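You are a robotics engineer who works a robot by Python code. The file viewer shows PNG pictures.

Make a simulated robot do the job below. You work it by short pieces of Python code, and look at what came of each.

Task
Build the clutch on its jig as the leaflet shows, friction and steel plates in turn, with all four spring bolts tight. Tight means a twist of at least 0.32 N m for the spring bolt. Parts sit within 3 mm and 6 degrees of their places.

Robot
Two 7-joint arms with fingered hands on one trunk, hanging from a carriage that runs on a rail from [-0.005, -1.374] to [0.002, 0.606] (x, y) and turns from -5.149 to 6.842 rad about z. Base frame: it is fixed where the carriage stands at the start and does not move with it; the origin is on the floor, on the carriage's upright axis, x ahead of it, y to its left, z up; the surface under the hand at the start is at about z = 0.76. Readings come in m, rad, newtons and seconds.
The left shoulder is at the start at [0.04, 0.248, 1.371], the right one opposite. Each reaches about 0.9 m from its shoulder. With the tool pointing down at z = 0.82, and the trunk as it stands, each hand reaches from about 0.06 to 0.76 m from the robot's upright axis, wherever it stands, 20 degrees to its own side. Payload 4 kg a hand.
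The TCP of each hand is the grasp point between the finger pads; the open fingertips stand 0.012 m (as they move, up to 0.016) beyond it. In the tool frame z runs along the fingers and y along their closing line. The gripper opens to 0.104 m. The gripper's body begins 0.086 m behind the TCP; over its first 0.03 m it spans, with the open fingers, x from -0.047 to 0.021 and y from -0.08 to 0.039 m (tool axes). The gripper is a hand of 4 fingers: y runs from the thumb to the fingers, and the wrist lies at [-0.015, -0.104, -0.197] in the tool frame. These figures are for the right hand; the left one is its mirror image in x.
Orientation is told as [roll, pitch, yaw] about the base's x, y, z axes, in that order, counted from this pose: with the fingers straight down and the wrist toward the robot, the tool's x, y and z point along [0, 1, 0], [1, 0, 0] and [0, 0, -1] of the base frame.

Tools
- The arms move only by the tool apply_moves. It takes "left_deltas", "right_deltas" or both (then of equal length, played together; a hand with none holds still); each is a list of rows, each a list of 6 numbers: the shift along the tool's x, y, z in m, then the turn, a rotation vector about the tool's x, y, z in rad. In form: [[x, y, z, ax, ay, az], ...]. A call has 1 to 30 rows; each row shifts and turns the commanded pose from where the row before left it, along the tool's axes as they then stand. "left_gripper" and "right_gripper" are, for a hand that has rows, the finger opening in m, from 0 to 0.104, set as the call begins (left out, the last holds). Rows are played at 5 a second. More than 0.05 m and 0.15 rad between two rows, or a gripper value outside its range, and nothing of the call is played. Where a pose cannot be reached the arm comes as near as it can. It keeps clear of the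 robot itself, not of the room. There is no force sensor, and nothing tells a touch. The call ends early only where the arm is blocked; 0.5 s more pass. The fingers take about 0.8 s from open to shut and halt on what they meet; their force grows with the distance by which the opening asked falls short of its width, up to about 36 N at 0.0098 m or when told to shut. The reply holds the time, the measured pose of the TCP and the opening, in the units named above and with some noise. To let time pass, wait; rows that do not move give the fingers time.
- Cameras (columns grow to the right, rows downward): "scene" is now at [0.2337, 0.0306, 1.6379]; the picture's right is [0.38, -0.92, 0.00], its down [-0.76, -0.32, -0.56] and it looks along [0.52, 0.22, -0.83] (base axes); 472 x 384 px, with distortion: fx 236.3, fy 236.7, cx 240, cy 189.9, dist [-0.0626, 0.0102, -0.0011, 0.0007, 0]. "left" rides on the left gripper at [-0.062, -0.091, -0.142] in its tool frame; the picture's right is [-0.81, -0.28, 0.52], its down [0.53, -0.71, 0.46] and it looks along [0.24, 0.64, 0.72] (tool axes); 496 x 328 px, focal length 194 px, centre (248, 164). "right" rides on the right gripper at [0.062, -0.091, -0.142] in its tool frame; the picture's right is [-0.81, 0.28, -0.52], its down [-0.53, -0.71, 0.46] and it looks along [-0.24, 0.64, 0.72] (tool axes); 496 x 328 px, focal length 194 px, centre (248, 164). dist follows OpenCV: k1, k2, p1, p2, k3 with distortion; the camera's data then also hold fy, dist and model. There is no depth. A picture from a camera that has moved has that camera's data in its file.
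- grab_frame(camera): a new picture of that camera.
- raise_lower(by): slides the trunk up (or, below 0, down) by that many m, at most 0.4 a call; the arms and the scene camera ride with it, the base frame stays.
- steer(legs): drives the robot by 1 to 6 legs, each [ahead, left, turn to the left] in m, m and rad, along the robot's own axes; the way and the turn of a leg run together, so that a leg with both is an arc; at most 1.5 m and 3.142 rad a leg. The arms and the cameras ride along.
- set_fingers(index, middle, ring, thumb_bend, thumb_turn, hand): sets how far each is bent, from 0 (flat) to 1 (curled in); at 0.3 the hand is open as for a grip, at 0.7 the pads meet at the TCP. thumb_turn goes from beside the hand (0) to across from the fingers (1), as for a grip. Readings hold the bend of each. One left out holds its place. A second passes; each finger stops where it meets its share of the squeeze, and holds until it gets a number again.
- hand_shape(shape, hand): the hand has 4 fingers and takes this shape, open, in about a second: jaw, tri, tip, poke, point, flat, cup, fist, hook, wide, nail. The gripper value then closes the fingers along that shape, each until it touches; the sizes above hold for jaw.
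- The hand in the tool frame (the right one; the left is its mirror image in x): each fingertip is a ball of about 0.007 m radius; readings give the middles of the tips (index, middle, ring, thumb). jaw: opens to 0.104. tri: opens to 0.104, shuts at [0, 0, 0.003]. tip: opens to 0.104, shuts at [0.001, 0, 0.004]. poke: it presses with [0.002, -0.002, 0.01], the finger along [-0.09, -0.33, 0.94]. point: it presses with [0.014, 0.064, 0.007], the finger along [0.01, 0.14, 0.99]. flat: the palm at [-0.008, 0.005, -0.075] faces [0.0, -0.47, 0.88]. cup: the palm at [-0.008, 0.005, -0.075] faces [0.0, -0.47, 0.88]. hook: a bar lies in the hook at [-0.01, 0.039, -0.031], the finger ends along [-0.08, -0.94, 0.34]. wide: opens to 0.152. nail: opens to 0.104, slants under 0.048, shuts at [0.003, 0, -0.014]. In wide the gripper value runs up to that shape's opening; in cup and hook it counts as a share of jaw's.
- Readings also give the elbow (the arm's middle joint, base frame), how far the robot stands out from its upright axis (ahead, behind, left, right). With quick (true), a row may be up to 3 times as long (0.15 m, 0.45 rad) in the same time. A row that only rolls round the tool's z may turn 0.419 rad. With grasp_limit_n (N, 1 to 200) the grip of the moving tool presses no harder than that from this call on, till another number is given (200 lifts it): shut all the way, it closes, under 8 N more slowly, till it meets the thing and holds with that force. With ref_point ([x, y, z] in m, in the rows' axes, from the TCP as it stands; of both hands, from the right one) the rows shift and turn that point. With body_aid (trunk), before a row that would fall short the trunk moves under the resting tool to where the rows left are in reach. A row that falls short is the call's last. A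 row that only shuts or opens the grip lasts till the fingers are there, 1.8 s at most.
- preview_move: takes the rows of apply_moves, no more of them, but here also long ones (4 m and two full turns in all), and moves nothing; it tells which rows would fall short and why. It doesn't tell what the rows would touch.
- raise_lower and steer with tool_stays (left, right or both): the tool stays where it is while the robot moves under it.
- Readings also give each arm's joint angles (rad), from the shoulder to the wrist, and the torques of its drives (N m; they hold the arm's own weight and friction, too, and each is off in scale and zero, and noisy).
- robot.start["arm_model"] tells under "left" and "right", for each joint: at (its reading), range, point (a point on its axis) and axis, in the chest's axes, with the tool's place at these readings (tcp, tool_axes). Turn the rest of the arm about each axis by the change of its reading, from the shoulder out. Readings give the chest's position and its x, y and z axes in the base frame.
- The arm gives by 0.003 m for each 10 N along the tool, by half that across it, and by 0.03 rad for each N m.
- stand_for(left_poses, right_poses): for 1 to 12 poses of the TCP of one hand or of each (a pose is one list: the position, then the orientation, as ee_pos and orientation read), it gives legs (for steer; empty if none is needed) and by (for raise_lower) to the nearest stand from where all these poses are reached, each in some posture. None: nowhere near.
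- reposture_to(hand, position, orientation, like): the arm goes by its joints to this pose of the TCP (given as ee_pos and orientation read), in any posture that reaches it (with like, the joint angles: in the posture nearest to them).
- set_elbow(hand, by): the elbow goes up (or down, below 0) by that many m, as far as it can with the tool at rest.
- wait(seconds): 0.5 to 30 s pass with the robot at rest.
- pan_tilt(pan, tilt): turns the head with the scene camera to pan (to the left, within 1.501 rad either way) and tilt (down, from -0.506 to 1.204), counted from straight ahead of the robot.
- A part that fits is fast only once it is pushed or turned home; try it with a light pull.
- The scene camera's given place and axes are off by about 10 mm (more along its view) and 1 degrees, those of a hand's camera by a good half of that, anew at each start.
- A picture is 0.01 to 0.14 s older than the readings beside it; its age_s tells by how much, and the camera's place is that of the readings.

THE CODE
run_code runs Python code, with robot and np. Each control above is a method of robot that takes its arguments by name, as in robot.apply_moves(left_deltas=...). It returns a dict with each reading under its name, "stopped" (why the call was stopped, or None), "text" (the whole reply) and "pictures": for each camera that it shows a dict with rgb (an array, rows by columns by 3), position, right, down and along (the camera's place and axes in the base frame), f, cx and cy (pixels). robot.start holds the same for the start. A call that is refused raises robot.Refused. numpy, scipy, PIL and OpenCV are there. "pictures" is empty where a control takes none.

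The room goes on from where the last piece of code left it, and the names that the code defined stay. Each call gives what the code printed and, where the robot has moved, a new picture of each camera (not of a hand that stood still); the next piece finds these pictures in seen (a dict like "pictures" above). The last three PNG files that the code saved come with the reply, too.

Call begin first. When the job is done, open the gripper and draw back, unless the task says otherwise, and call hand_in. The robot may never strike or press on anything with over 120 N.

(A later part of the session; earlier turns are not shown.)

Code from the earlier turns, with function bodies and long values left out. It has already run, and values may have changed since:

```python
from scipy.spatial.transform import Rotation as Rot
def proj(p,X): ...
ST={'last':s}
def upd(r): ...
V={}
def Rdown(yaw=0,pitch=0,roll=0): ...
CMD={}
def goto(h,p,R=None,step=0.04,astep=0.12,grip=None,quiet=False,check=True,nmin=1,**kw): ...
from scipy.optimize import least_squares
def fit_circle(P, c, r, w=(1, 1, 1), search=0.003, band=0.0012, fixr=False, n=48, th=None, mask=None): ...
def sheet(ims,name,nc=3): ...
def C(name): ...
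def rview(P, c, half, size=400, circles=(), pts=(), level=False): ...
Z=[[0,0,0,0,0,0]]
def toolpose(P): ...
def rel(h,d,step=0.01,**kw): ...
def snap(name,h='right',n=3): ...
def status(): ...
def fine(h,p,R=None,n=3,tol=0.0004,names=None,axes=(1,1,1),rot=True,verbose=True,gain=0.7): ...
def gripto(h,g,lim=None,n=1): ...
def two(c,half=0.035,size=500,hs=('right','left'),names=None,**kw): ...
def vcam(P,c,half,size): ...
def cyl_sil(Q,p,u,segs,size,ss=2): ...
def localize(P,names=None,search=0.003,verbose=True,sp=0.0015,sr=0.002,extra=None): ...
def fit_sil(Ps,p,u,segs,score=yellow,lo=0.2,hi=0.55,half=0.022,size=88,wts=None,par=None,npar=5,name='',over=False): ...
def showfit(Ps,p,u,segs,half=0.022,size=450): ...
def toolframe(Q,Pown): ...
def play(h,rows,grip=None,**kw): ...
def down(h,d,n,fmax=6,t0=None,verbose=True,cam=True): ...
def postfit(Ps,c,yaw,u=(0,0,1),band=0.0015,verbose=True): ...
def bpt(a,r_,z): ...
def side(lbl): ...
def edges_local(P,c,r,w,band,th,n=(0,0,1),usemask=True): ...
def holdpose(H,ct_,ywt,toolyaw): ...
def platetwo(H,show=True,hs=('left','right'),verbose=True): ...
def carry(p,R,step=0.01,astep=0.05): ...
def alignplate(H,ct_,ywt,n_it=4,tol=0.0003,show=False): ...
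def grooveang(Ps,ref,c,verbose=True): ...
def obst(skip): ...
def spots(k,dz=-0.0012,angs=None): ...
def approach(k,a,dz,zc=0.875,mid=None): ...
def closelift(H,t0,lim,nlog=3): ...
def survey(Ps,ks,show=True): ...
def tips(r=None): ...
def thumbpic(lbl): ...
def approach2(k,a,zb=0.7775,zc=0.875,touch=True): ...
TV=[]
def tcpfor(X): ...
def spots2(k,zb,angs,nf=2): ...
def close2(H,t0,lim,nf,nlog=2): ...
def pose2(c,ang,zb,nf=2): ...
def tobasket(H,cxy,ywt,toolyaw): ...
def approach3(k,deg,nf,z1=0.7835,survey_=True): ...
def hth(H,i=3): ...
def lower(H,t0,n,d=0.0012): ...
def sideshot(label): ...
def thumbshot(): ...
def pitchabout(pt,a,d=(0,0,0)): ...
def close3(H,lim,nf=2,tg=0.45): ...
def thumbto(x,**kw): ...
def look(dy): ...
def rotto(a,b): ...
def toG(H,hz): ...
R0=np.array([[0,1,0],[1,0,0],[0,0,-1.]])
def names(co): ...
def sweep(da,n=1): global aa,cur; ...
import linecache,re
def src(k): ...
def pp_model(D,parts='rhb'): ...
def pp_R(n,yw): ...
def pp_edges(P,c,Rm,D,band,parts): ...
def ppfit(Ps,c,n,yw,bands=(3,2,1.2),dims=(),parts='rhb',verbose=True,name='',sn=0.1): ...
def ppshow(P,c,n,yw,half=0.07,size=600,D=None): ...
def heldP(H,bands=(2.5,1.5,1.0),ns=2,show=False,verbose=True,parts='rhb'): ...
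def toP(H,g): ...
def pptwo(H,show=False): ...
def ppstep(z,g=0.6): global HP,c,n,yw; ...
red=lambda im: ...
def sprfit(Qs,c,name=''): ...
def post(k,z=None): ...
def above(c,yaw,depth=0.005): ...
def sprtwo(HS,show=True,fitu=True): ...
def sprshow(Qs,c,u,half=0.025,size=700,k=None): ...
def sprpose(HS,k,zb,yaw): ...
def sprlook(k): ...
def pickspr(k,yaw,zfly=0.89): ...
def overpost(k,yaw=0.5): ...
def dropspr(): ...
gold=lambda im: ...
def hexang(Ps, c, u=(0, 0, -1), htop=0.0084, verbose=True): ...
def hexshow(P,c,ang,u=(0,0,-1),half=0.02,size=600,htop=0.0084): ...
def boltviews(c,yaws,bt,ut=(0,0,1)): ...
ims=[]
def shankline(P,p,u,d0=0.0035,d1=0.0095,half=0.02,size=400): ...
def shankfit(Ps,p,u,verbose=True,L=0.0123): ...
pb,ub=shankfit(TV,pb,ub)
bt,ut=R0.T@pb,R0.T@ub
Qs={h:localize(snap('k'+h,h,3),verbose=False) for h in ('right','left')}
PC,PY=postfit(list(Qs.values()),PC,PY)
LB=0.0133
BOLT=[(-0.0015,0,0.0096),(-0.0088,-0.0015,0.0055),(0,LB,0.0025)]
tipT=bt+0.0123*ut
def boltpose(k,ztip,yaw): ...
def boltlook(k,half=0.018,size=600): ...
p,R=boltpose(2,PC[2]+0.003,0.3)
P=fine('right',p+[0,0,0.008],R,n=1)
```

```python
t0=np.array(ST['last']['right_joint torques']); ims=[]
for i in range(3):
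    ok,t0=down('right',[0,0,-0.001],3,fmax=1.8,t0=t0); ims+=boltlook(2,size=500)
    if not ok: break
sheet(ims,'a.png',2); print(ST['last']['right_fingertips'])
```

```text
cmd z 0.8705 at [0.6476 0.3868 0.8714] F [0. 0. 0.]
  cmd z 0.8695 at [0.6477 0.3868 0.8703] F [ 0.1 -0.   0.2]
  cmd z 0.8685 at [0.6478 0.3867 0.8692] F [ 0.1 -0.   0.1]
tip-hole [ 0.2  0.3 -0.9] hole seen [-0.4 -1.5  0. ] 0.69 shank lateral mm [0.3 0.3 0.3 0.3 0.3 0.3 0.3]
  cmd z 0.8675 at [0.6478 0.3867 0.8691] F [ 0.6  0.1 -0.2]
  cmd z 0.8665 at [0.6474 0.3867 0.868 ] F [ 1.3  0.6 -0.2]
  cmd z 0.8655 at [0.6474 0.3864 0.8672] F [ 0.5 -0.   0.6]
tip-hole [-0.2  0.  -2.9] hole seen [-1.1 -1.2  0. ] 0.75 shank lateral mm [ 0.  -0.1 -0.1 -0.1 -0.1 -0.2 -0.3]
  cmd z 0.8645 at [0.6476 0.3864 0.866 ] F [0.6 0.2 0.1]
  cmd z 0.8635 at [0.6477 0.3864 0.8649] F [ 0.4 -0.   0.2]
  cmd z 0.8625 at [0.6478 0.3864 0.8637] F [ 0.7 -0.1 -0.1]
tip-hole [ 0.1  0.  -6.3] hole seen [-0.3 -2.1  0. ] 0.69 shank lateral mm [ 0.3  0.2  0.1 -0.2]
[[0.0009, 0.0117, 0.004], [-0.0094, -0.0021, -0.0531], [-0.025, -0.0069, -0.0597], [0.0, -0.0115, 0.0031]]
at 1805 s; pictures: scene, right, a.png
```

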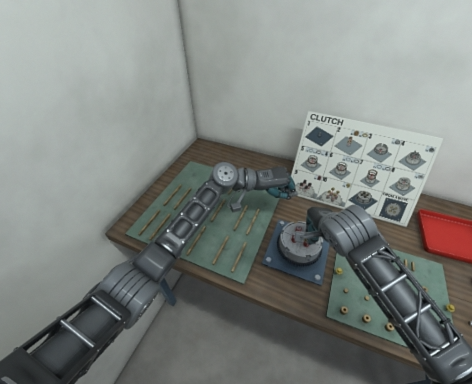

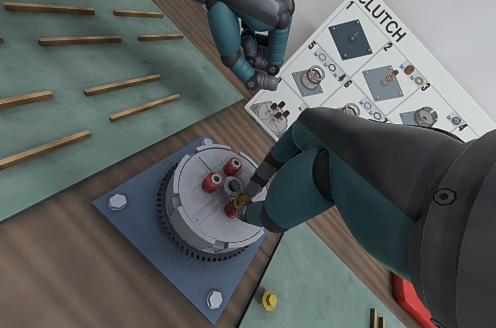

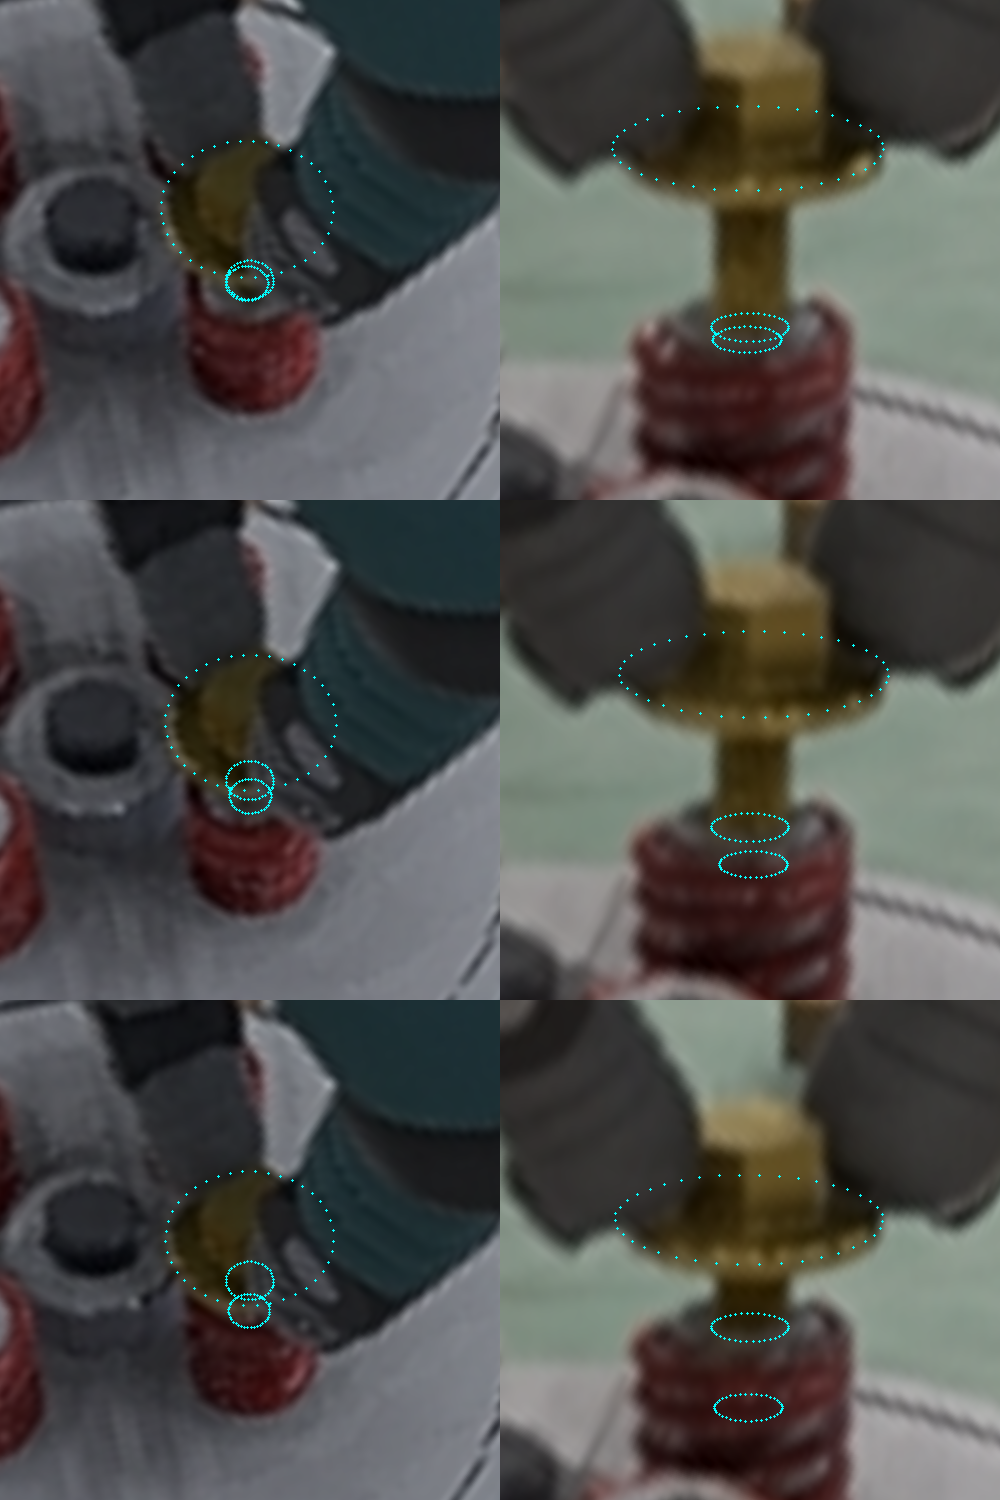

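```python
ims=[]
for i in range(3):
    ok,t0=down('right',[0,0,-0.001],3,fmax=2.5,t0=t0); Qs=two(post(2)+[0,0,0.004],0.018,500)
    if not ok: break
sheet(ims,'a.png',2); print(ST['last']['right_fingertips']); q,Rq=toolpose(V['kright']); print((q+Rq@tipT-post(2))*1000)
```

```text
cmd z 0.8615 at [0.648  0.3864 0.8622] F [ 1.1 -0.6  0.1]
  cmd z 0.8605 at [0.648  0.3867 0.8622] F [ 0.3 -0.8  1.4]
  cmd z 0.8595 at [0.6481 0.3866 0.8619] F [-0.  -1.1  2.3]
  cmd z 0.8585 at [0.6482 0.3868 0.8617] F [-0.4 -2.1  4.1]
  contact
[[0.0009, 0.0117, 0.004], [-0.0094, -0.0021, -0.0531], [-0.025, -0.0069, -0.0597], [0.0, -0.0115, 0.0031]]
[ 0.52199732  0.47225598 -8.40998565]
at 1807 s; pictures: scene, a.png
```

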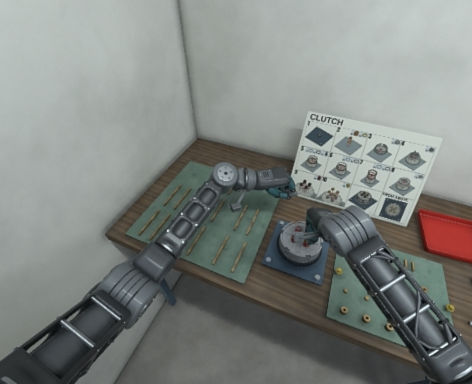

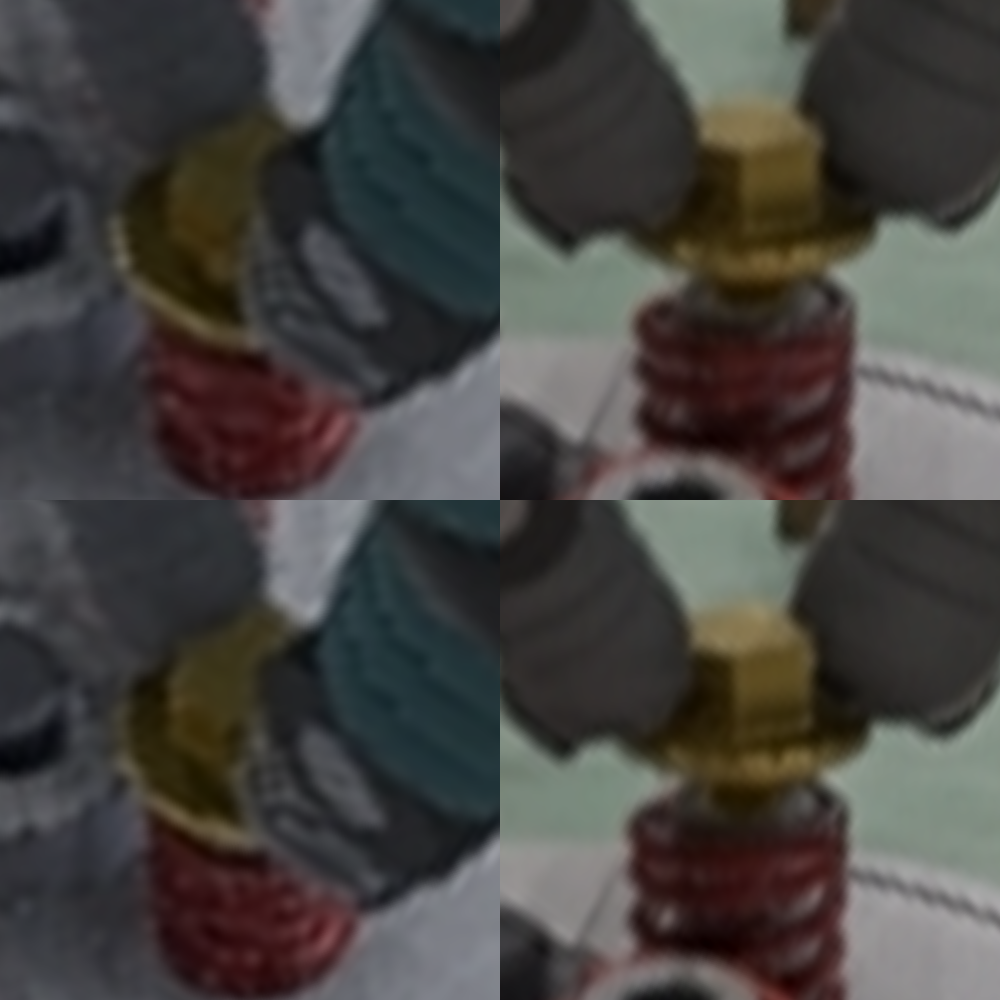

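```python
import time
print([ (k,v) for k,v in ST['last'].items() if 'allow' in k])
rel('right',[0,0,0.0015],quiet=True)
gripto('right',0.0,6,n=2)
AXT=np.array([0.0010,-0.0008,0.004])
def turn(dy,dz=0.0,astep=0.1,h='right',axt=None):
    axt=AXT if axt is None else axt
    p0,Ra=CMD[h]; cc=p0+Ra@axt; n=max(1,int(np.ceil(abs(dy)/astep))); rows=[]; p,R=p0,Ra
    for i in range(1,n+1):
        Rn=Rot.from_rotvec([0,0,dy*i/n]).as_matrix()@Ra; pn=cc+[0,0,dz*i/n]-Rn@axt
        rows.append([*(R.T@(pn-p)),*Rot.from_matrix(R.T@Rn).as_rotvec()]); p,R=pn,Rn
    return play(h,[[float(x) for x in w] for w in rows])
def where(k):
    P=snap('t','right',2); localize(P,verbose=False); q,Rq=toolpose(P); e=q+Rq@AXT-post(k); print('yaw',ST['last']['right_orientation'][2],'axis err',(e*1000).round(1),'lm',P['nlm'],'tq',ST['last']['right_joint torques'],'gap',ST['last']['right_finger_gap']); return e
ims=[]
where(2); two(post(2)+[0,0,0.004],0.018,450,hs=('left',))
for i in range(3):
    turn(-0.35); where(2); two(post(2)+[0,0,0.004],0.018,450,hs=('left',))
sheet(ims,'a.png',4); status()
```

```text
[("right joints allow a turn about the tool's z of", [1.571, -1.396])]
t=1808.3 grip right 0.0 -> gap 0.0061 tips [[0.0005, 0.0101, 0.0046], [-0.0082, -0.0035, -0.0542], [-0.0246, -0.0059, -0.0619], [0.0, -0.0115, 0.0031]]
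yaw 0.303 axis err [ 0.8 -0.1 12.7] lm 11 tq [17.53, -1.84, 6.8, 3.65, -0.15, 0.56, 0.1] gap 0.0061
yaw -0.052 axis err [ 0.8  0.1 12.7] lm 10 tq [17.36, -1.6, 6.16, 3.02, -0.35, -0.19, 0.07] gap 0.0046
yaw -0.4 axis err [ 0.5 -0.5 12.7] lm 14 tq [16.7, -2.09, 6.07, 3.12, -0.35, -0.45, -0.01] gap 0.004
yaw -0.747 axis err [ 0.1 -1.2 12.4] lm 11 tq [16.8, -1.45, 5.7, 2.91, -0.18, -0.52, -0.03] gap 0.004
robot [0.0025, 0.4116, -0.101] chest [0.002, 0.4128, 1.1158] out [0.791, 0.094, 0.388, 0.308] elbows [0.3233, 0.7019, 0.922] [0.3279, 0.1783, 1.0249] stopped None
at 1812 s; pictures: scene, right, a.png
```

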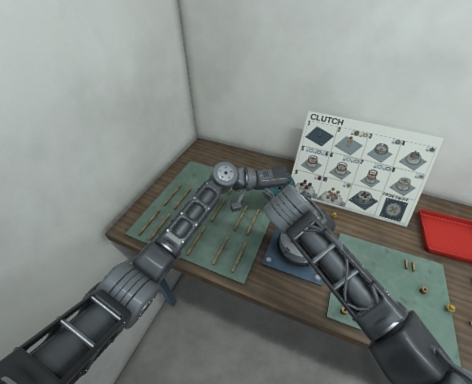

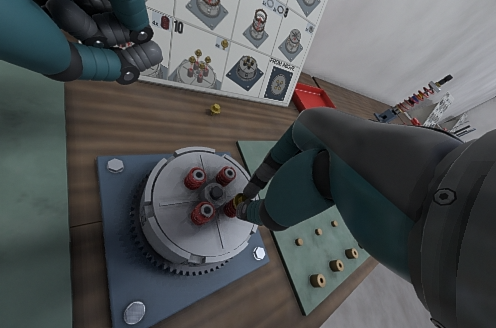

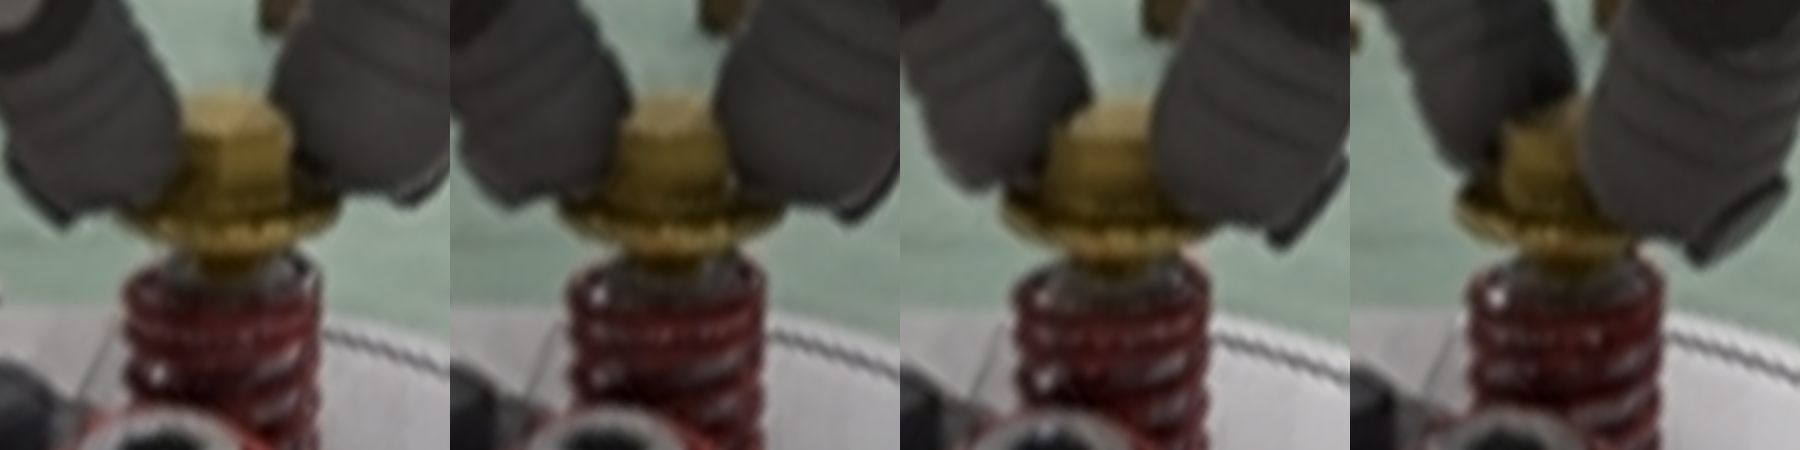

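```python
print(ST['last']['right_fingertips'])
play('right',Z*2,grip=0.02,grasp_limit_n=200); rel('right',[0,0,0.015],step=0.005,quiet=True); turn(1.2,astep=0.15)
def boltz(k,z0,Qs=None,show=True,verbose=True):
    QL=localize(snap('kleft','left',4),verbose=False) if Qs is None else Qs['left']
    c0=post(k,z0); Qv=vcam(QL,c0+[0,0,0.002],0.016,320); im=rview(QL,c0+[0,0,0.002],0.016,320); M=np.clip((gold(im)-0.25)/0.25,0,1)
    best=[]
    for dz in np.arange(-0.004,0.0041,0.0002):
        for dx in (-0.0008,-0.0004,0,0.0004,0.0008):
            c=c0+Qv['right']*dx+[0,0,dz]; S=cyl_sil(Qv,c,np.array([0,0,-1.]),BOLT[:2],320,ss=1); best.append((((S-M)**2).sum(),dz,dx))
    _,dz,dx=min(best); c=c0+Qv['right']*dx+[0,0,dz]
    if verbose: print('bolt',k,'flange underside above post mm',round((c[2]-PC[2])*1000,1),'dx',dx)
    if show: ims.extend(showfit([QL],c,[0,0,-1],BOLT[:2],0.018,500))
    return c[2]
ims=[]; zb=boltz(2,PC[2]+0.004); P=snap('t','right',4); Q=localize(P,verbose=False); ha=hexang([Q,C('kleft')],post(2,zb),htop=0.0086); ims.append(hexshow(Q,post(2,zb),ha,size=500,htop=0.0086)); ims.append(hexshow(C('kleft'),post(2,zb),ha,size=500,htop=0.0086)); sheet(ims,'a.png',3)
```

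```text
[[0.001, 0.0098, 0.0037], [-0.008, -0.0022, -0.0578], [-0.0255, -0.0044, -0.0658], [0.0004, -0.0112, 0.0035]]
bolt 2 flange underside above post mm 3.8 dx -0.0004
hex [(np.float64(38.1), 14, 0.0006, -0.0006), (np.float64(38.1), 16, 0.0006, -0.0006), (np.float64(37.8), 12, 0.0006, -0.0006)]
at 1817 s; pictures: scene, right, a.png
```

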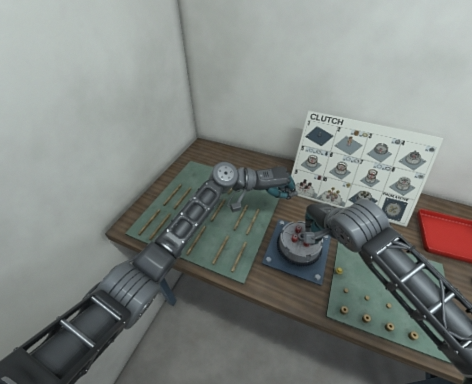

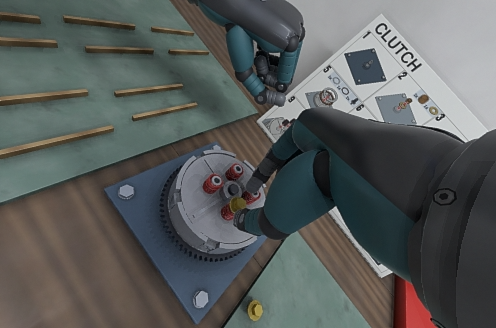

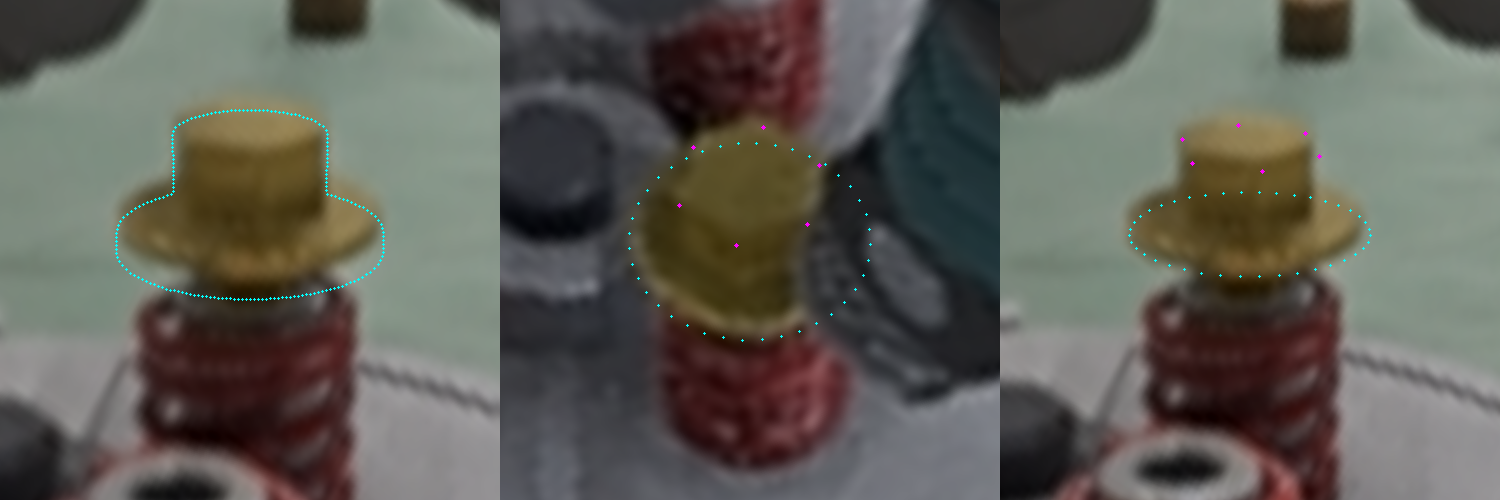

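```python
BOLT=[(-0.001,0,0.0096),(-0.0084,-0.001,0.0054),(0,LB,0.0025)]
def boltz(k,z0,Qs=None,show=True,verbose=True):
    QL=localize(snap('kleft','left',4),verbose=False) if Qs is None else Qs['left']
    c0=post(k,z0); Qv=vcam(QL,c0+[0,0,0.002],0.016,320); im=rview(QL,c0+[0,0,0.002],0.016,320); M=np.clip((gold(im)-0.22)/0.2,0,1)*(red(im)<0.27)
    best=[]
    for dz in np.arange(-0.003,0.0031,0.0001):
        for dx in (-0.0008,-0.0004,0,0.0004,0.0008):
            c=c0+Qv['right']*dx+[0,0,dz]; S=cyl_sil(Qv,c,np.array([0,0,-1.]),BOLT[:2]+[(0,max(c[2]-PC[2],0.0001),0.0025)],320,ss=1); best.append((((S-M)**2).sum(),dz,dx))
    _,dz,dx=min(best); c=c0+Qv['right']*dx+[0,0,dz]
    if verbose: print('bolt',k,'flange underside above post mm',round((c[2]-PC[2])*1000,1),'dx',dx)
    if show: ims.extend(showfit([QL],c,[0,0,-1],BOLT[:2],0.018,450))
    return c[2]
def seat(k,zb,yaw,n=2,hb=0.0075):
    R=Rdown(yaw); p=post(k,zb+hb)-R@AXT; fine('right',p,R,n=n,tol=0.0004)
def stroke(k,zb,y0,dy=-2*np.pi/3,lim=4,dz=-0.0003,hb=0.0075,look=False):
    seat(k,zb,y0,hb=hb)
    r=play('right',Z*4,grip=0.0,grasp_limit_n=lim); g0=r['right_finger_gap']
    if look:
        for i in range(2): turn(dy/2,dz/2,astep=0.14); where(k); two(post(k)+[0,0,0.005],0.018,450,hs=('left',))
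    else: turn(dy,dz,astep=0.14)
    r=ST['last']; print('  gap',g0,'->',r['right_finger_gap'],'tq7',r['right_joint torques'][-1])
    play('right',Z*2,grip=0.017,grasp_limit_n=200); rel('right',[0,0,0.002],quiet=True); turn(-dy,0,astep=0.15); rel('right',[0,0,-0.002],quiet=True)
ims=[]; zb=boltz(2,PC[2]+0.005)
y0=1.29; turn(y0-ST['last']['right_orientation'][2],astep=0.15); play('right',Z,grip=0.017); e=where(2); rel('right',[-e[0],-e[1],zb-PC[2]+0.0085-e[2]],step=0.005,quiet=True)
stroke(2,zb,y0,look=True); stroke(2,zb-0.0003,y0); stroke(2,zb-0.0006,y0)
rel('right',[0,0,0.016],step=0.008,quiet=True); zb=boltz(2,zb); sheet(ims,'a.png',4)
```

```text
bolt 2 flange underside above post mm 4.5 dx -0.0004
yaw 1.284 axis err [-1.8  0.7 26.9] lm 12 tq [20.8, -0.39, 6.75, 3.47, 0.45, 0.42, 0.11] gap 0.0141
fine right [-0.1  0.5 -1.5] [-33.   0.   6.] lm12 -> [ 0.1  0.2 -0. ] [-13.  -0.  -3.] lm12 -> [ 0.2  0.3 -0. ] [-9.  2. -2.] lm12
yaw 0.239 axis err [ 0.6 -0.8 12.2] lm 10 tq [19.14, 0.67, 7.83, 1.19, -0.63, 0.34, 0.03] gap 0.007
yaw -0.801 axis err [ 0.8 -1.3 12. ] lm 10 tq [18.89, -0.06, 6.19, 0.59, -0.97, -0.33, 0.09] gap 0.0074
  gap 0.0046 -> 0.0074 tq7 0.09
fine right [ 0.4  0.6 -0.8] [-6.  3. -1.] lm12 -> [-0.2  0.8 -0.1] [-5.  3. -1.] lm12 -> [-0.6  0.4  0.4] [-6.  3. -1.] lm12
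  gap 0.0068 -> 0.0044 tq7 0.13
fine right [-0.1 -0.4 -0.4] [-6.  2.  3.] lm12 -> [ 0.1 -0.3 -0.1] [-5.  3.  3.] lm12
  gap 0.0077 -> 0.0058 tq7 0.23
bolt 2 flange underside above post mm 3.8 dx -0.0004
at 1856 s; pictures: scene, right, a.png
```

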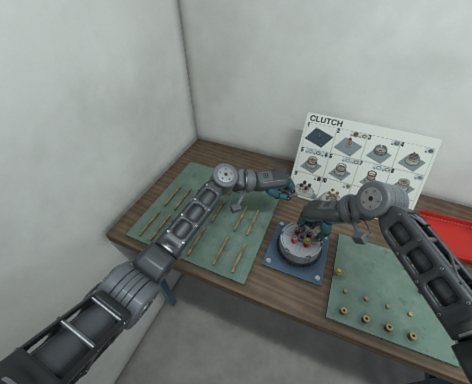

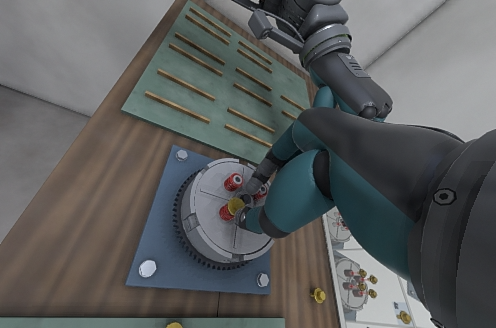

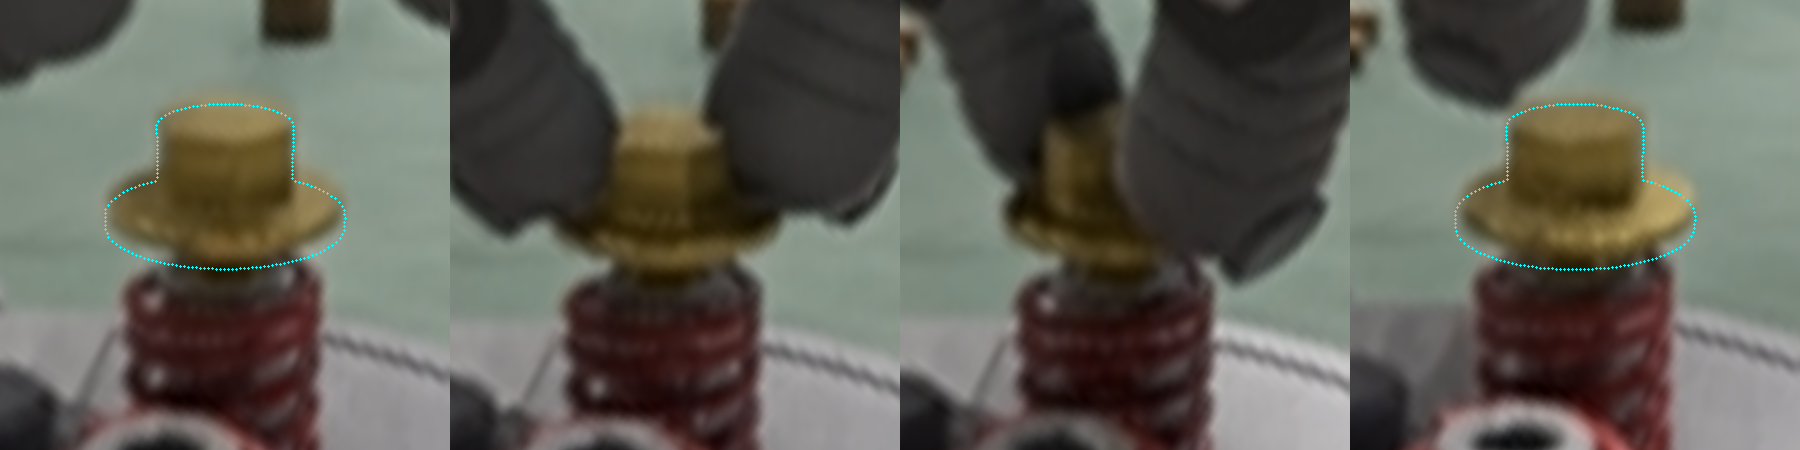

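```python
def rundown(k,zb,y0,turns,lim=4,show=True,hb=0.0075):
    hist=[zb]
    for t in range(turns):
        e=where(k); rel('right',[-e[0],-e[1],zb-PC[2]+hb+0.001-e[2]],step=0.005,quiet=True)
        for i in range(3): stroke(k,max(zb-0.00027*i,PC[2]-0.0005),y0,lim=lim,hb=hb)
        rel('right',[0,0,0.016],step=0.008,quiet=True); zb=boltz(k,zb-0.0005,show=show); hist.append(zb)
        if hist[-2]-hist[-1]<0.00025: break
    return zb
w0=time.time(); ims=[]; zb=rundown(2,zb,1.29,3); sheet(ims,'a.png',3); print(time.time()-w0)
```

```text
yaw 1.291 axis err [ 0.5 -0.1 26.5] lm 12 tq [21.03, -0.8, 7.07, 2.19, 0.47, 0.32, 0.11] gap 0.0171
fine right [ 0.5  0.6 -0.8] [ 4.  1. -1.] lm12 -> [ 0.   0.4 -0.5] [ 4.  2. -0.] lm12 -> [-0.5  0.1 -0.7] [ 4.  1. -1.] lm12
  gap 0.0069 -> 0.0061 tq7 0.06
fine right [ 0.1 -0.6 -1. ] [ 0. -1. -1.] lm12 -> [ 0.2 -0.5  0.1] [ 1. -2. -1.] lm12 -> [-0.7  0.1  0.6] [ 1. -1. -0.] lm13
  gap 0.0085 -> 0.0062 tq7 0.24
fine right [-0.5  0.8 -0.8] [ 4.  2. -1.] lm12 -> [-0.7 -0.1 -0.3] [ 4.  2. -0.] lm12 -> [-0.5 -0.2 -0.1] [4. 2. 0.] lm13
  gap 0.0117 -> 0.0116 tq7 0.06
bolt 2 flange underside above post mm 3.0 dx -0.0004
yaw 1.29 axis err [-0.2  0.1 26.8] lm 12 tq [20.57, -1.04, 7.34, 2.08, 0.53, 0.35, 0.05] gap 0.0203
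fine right [-0.4  0.7 -0.2] [1. 2. 0.] lm12 -> [-0.2  0.  -0.1] [1. 3. 0.] lm12
  gap 0.0099 -> 0.0094 tq7 0.03
fine right [-0.2 -0.5 -0.3] [ 3.  2. -2.] lm12 -> [-0.4  0.5 -0.2] [ 4.  2. -1.] lm12 -> [ 0.9 -0.1 -0.3] [ 3.  2. -1.] lm12
  gap 0.0092 -> 0.0087 tq7 0.05
fine right [ 0.8  0.2 -1.1] [2. 5. 3.] lm12 -> [ 0.1 -0.  -0.3] [2. 5. 3.] lm12
  gap 0.0084 -> 0.0078 tq7 0.04
bolt 2 flange underside above post mm 2.5 dx -0.0004
yaw 1.286 axis err [-0.  -0.6 26.1] lm 12 tq [21.09, -1.01, 7.33, 1.52, 0.46, 0.34, 0.05] gap 0.0165
fine right [-0.3  0.2 -1. ] [2. 0. 6.] lm13 -> [-0.2  0.3  0.5] [3. 1. 6.] lm13 -> [-0.3  0.3 -0.4] [ 2.  1. -3.] lm12
  gap 0.0058 -> 0.0058 tq7 0.03
fine right [-1.1 -0.6 -1.1] [ 4.  2. -2.] lm12 -> [-0.1 -0.2  0. ] [ 5.  1. -2.] lm12
  gap 0.0071 -> 0.0051 tq7 0.04
fine right [ 0.5  0.4 -0.1] [ 1.  1. -3.] lm13 -> [0.5 0.4 0.4] [ 2.  1. -3.] lm12 -> [-0.5 -0.4 -0.5] [ 1.  1. -3.] lm12
  gap 0.0044 -> 0.0053 tq7 0.01
bolt 2 flange underside above post mm 1.5 dx -0.0004
222.15834546089172
at 1968 s; pictures: scene, a.png
```

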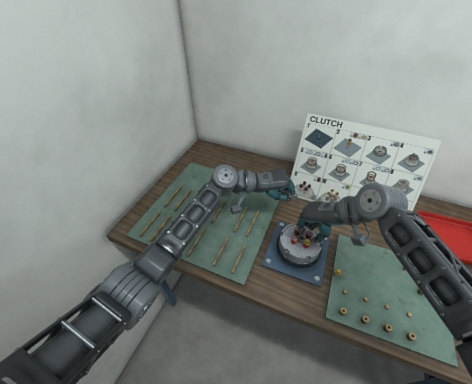

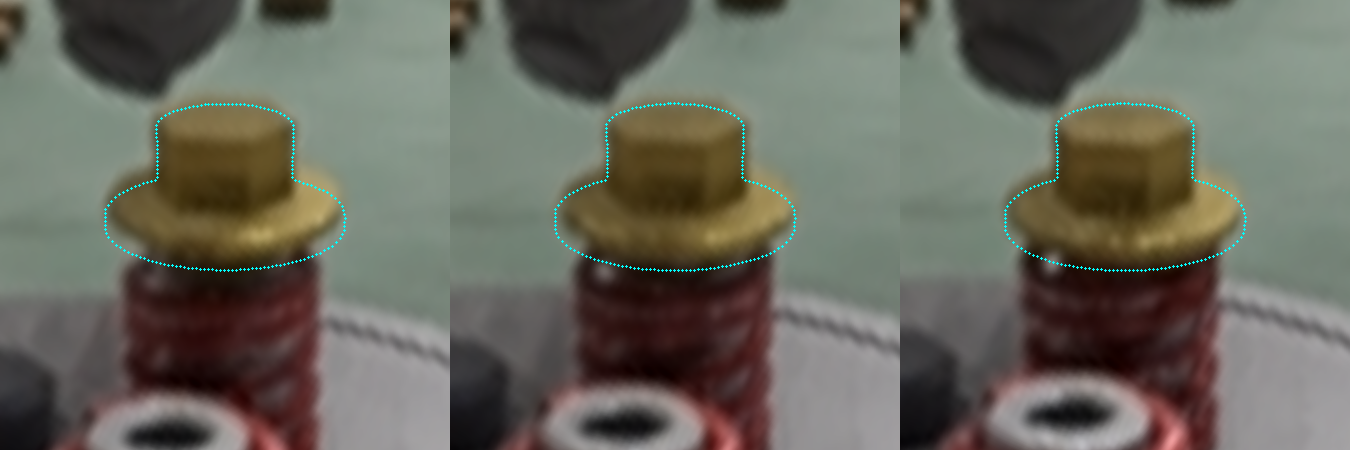

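```python
w0=time.time(); ims=[]; zb=rundown(2,zb,1.29,4); sheet(ims,'a.png',4); print(time.time()-w0)
```

```text
yaw 1.29 axis err [ 0.1  0.5 25.7] lm 12 tq [20.94, -0.95, 7.4, 1.6, 0.4, 0.36, 0.09] gap 0.0152
fine right [-0.8  0.6 -0.6] [-1.  3.  1.] lm12 -> [-0.7  0.3 -0.6] [-1.  4.  1.] lm12 -> [ 0.4 -0.1  0.4] [-1.  4.  2.] lm12
  gap 0.0059 -> 0.0061 tq7 -0.03
fine right [ 1.1  0.3 -0.3] [ 2.  1. -3.] lm13 -> [0.3 0.5 0.2] [ 3.  1. -3.] lm12 -> [ 0.1 -0.1 -0.3] [ 3.  1. -2.] lm12
  gap 0.0062 -> 0.0067 tq7 0.12
fine right [-0.3 -0.8 -0.9] [ 4.  5. -2.] lm12 -> [-0.4  0.2  0.3] [ 5.  5. -2.] lm12 -> [-0.4  0.3  0.5] [ 4.  5. -2.] lm12
  gap 0.0074 -> 0.007 tq7 0.23
bolt 2 flange underside above post mm 1.2 dx -0.0004
yaw 1.291 axis err [ 0.7 -0.3 24. ] lm 12 tq [21.1, -0.83, 7.22, 1.43, 0.44, 0.33, 0.07] gap 0.0174
fine right [-0.7 -0.2 -2.6] [4. 5. 1.] lm12 -> [ 0.2 -0.1 -0.1] [4. 6. 0.] lm12
  gap 0.0081 -> 0.0068 tq7 0.24
fine right [-0.1  0.  -1.6] [3. 6. 1.] lm13 -> [0.2 0.2 0.2] [3. 5. 2.] lm12
  gap 0.0049 -> 0.0092 tq7 -0.05
fine right [ 0.4 -1.   0.3] [ 3.  5. -2.] lm12 -> [-0.   0.4  0.4] [ 3.  5. -2.] lm12 -> [-0.3  0.5 -0. ] [ 3.  4. -2.] lm13
  gap 0.0105 -> 0.0095 tq7 0.23
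bolt 2 flange underside above post mm 1.4 dx -0.0008
135.67989349365234
at 2043 s; pictures: scene, a.png
```

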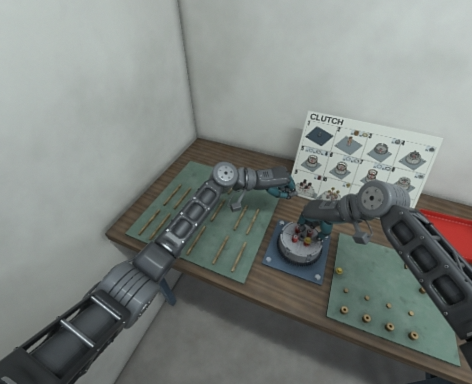

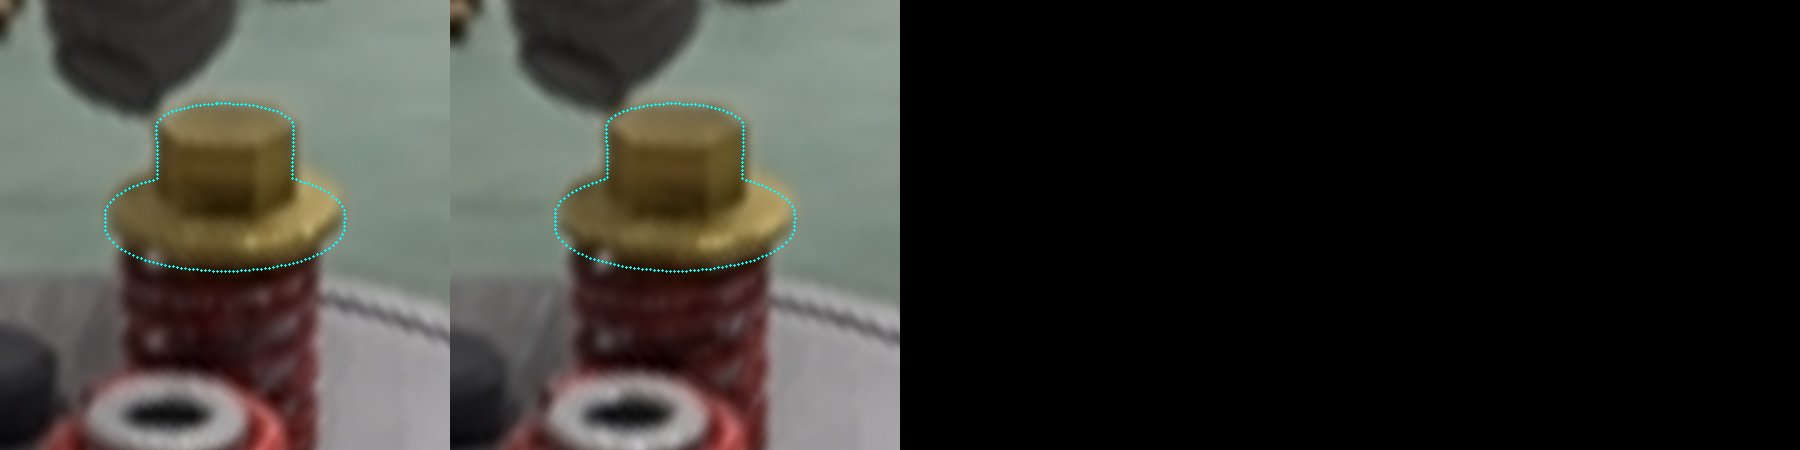

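```python
import inspect
status()
```

```text
robot [0.0025, 0.4116, -0.101] chest [0.001, 0.4107, 1.1173] out [0.79, 0.094, 0.388, 0.355] elbows [0.3278, 0.7032, 0.9231] [0.3329, 0.0966, 1.0678] stopped None
at 2043 s; pictures: none, as the robot has not moved
```

```python
ks=[k for k in linecache.cache if str(k).lstrip('<').startswith('code')]
print(ks[-5:],len(ks))
import re
ks=sorted(ks,key=lambda k:int(re.findall(r'\d+',k)[0]))
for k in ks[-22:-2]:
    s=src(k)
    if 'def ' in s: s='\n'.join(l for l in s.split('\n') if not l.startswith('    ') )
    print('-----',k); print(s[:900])
```

```text
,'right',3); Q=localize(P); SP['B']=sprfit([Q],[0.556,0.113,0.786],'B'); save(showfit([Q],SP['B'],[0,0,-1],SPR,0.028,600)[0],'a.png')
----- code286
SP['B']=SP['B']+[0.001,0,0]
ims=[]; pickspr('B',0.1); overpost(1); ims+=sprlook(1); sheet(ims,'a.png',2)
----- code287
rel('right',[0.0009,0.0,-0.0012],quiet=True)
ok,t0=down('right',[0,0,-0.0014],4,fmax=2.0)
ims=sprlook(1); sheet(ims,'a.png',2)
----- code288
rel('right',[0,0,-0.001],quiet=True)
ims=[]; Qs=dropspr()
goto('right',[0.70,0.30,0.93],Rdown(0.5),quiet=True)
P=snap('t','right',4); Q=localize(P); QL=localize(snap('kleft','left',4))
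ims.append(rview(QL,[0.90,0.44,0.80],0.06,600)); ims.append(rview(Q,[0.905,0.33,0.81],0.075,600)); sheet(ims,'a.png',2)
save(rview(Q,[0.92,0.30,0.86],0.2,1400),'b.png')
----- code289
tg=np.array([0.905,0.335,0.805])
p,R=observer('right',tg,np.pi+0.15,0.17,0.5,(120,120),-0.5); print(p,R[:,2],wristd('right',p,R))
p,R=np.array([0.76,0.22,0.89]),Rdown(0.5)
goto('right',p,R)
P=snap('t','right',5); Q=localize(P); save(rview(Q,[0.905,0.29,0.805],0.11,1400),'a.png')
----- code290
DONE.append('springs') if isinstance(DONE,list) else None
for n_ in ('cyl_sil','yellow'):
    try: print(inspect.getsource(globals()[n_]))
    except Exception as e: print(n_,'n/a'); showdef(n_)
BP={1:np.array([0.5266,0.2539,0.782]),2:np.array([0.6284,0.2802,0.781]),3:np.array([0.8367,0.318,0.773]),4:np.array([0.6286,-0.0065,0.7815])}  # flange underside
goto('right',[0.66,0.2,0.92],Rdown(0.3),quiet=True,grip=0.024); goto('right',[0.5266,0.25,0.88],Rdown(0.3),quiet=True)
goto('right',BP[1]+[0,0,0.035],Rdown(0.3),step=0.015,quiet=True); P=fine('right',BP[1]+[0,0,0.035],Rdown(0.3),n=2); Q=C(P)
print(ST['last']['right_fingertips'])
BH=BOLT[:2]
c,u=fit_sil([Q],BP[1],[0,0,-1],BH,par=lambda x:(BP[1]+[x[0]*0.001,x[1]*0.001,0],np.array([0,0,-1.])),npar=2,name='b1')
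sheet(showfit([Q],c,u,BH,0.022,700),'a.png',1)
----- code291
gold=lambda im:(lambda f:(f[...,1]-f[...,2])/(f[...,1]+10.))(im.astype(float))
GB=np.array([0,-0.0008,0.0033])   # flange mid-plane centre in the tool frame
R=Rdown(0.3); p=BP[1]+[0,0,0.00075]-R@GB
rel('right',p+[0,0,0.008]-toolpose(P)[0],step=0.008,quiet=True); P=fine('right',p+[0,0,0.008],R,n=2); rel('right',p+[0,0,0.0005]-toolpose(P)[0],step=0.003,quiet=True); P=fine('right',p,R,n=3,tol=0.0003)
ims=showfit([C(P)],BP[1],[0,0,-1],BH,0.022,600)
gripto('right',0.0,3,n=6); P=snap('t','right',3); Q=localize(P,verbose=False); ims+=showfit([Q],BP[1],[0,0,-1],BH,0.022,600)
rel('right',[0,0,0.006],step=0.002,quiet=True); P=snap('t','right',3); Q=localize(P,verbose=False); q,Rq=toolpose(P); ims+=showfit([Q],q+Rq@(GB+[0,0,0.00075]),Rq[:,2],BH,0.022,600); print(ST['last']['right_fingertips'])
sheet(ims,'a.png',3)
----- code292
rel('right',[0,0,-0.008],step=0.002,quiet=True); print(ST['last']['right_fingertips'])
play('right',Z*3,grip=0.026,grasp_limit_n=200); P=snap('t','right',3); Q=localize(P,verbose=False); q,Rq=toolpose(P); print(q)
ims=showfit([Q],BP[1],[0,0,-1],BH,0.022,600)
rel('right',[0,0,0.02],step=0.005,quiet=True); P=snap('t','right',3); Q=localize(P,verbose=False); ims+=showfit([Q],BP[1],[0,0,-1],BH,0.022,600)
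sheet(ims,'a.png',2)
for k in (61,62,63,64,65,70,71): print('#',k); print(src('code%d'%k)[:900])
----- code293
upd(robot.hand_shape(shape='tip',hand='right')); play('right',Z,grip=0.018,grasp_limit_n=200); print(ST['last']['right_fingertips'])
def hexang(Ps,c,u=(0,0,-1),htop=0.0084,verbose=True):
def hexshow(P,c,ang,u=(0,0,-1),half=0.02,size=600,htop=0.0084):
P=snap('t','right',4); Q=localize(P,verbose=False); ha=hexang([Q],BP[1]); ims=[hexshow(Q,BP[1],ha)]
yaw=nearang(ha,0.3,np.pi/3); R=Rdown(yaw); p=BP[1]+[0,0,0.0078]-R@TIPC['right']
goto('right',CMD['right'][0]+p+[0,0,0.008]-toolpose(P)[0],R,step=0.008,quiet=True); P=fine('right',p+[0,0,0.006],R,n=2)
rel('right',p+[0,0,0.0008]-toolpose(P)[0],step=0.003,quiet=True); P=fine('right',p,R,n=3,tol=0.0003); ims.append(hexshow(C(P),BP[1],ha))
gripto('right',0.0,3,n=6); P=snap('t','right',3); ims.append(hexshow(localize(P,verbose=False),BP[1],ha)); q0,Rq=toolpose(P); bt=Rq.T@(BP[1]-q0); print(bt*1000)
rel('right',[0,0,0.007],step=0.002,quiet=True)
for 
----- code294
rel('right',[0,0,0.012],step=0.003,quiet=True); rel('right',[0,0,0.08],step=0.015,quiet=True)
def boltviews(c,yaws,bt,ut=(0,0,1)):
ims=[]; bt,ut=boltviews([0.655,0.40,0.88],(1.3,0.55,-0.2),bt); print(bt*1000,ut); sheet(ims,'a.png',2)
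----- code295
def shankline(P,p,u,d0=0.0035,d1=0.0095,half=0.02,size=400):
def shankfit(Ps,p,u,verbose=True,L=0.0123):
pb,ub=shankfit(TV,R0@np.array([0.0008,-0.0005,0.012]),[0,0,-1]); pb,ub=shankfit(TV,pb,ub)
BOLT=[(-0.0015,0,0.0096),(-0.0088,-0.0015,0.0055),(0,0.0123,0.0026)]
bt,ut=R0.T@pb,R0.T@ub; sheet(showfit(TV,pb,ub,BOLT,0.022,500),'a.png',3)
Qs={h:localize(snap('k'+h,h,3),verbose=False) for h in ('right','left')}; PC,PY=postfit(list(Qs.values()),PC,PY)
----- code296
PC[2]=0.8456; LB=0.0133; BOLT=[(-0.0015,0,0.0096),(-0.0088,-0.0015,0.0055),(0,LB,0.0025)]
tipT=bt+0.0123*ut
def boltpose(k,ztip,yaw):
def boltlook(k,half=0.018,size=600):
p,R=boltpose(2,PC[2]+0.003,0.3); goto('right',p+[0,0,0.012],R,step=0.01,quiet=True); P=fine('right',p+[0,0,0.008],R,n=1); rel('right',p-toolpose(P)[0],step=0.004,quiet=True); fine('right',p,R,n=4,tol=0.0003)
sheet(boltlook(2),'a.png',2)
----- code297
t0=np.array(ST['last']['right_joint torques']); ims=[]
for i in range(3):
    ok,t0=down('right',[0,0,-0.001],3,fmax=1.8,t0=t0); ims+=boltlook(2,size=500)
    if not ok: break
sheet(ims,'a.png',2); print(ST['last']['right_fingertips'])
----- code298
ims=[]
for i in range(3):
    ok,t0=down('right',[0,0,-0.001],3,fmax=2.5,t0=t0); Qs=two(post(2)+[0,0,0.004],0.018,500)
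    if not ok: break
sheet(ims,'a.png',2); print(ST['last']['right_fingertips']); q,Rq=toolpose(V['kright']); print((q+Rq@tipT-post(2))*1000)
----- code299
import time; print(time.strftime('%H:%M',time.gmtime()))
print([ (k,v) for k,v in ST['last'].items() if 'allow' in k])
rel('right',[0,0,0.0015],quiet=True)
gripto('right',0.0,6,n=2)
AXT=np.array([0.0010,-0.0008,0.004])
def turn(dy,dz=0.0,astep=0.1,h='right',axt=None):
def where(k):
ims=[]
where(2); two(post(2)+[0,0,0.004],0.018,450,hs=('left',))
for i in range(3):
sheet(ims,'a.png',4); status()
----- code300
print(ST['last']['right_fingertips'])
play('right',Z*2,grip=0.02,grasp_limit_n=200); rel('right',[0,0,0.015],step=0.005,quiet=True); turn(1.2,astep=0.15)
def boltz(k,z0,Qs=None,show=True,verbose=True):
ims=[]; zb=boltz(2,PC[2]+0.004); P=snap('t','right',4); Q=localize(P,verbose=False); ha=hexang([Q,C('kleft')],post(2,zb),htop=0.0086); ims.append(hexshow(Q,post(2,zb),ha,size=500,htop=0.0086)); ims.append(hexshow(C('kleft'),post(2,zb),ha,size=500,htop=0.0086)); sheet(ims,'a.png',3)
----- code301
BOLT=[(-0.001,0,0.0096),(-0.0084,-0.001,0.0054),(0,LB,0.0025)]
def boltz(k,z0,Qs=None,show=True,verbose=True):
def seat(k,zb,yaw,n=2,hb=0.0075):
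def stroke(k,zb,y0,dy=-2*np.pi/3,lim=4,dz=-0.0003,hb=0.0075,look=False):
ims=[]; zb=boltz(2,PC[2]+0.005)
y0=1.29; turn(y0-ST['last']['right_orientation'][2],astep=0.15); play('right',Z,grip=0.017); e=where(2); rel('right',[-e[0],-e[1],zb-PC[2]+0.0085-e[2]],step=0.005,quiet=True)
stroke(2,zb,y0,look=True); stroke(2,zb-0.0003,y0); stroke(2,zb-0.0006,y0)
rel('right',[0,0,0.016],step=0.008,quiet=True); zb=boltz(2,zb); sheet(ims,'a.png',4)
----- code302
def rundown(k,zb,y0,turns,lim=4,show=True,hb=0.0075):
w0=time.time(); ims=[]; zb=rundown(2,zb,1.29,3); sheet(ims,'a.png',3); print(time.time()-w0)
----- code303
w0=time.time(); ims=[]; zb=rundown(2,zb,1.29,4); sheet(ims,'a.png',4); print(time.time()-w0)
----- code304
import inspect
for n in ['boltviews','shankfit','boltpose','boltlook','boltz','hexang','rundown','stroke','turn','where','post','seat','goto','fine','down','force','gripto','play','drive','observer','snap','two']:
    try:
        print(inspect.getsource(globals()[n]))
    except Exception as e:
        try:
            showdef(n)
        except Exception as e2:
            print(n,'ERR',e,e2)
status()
at 2043 s; pictures: none, as the robot has not moved
```

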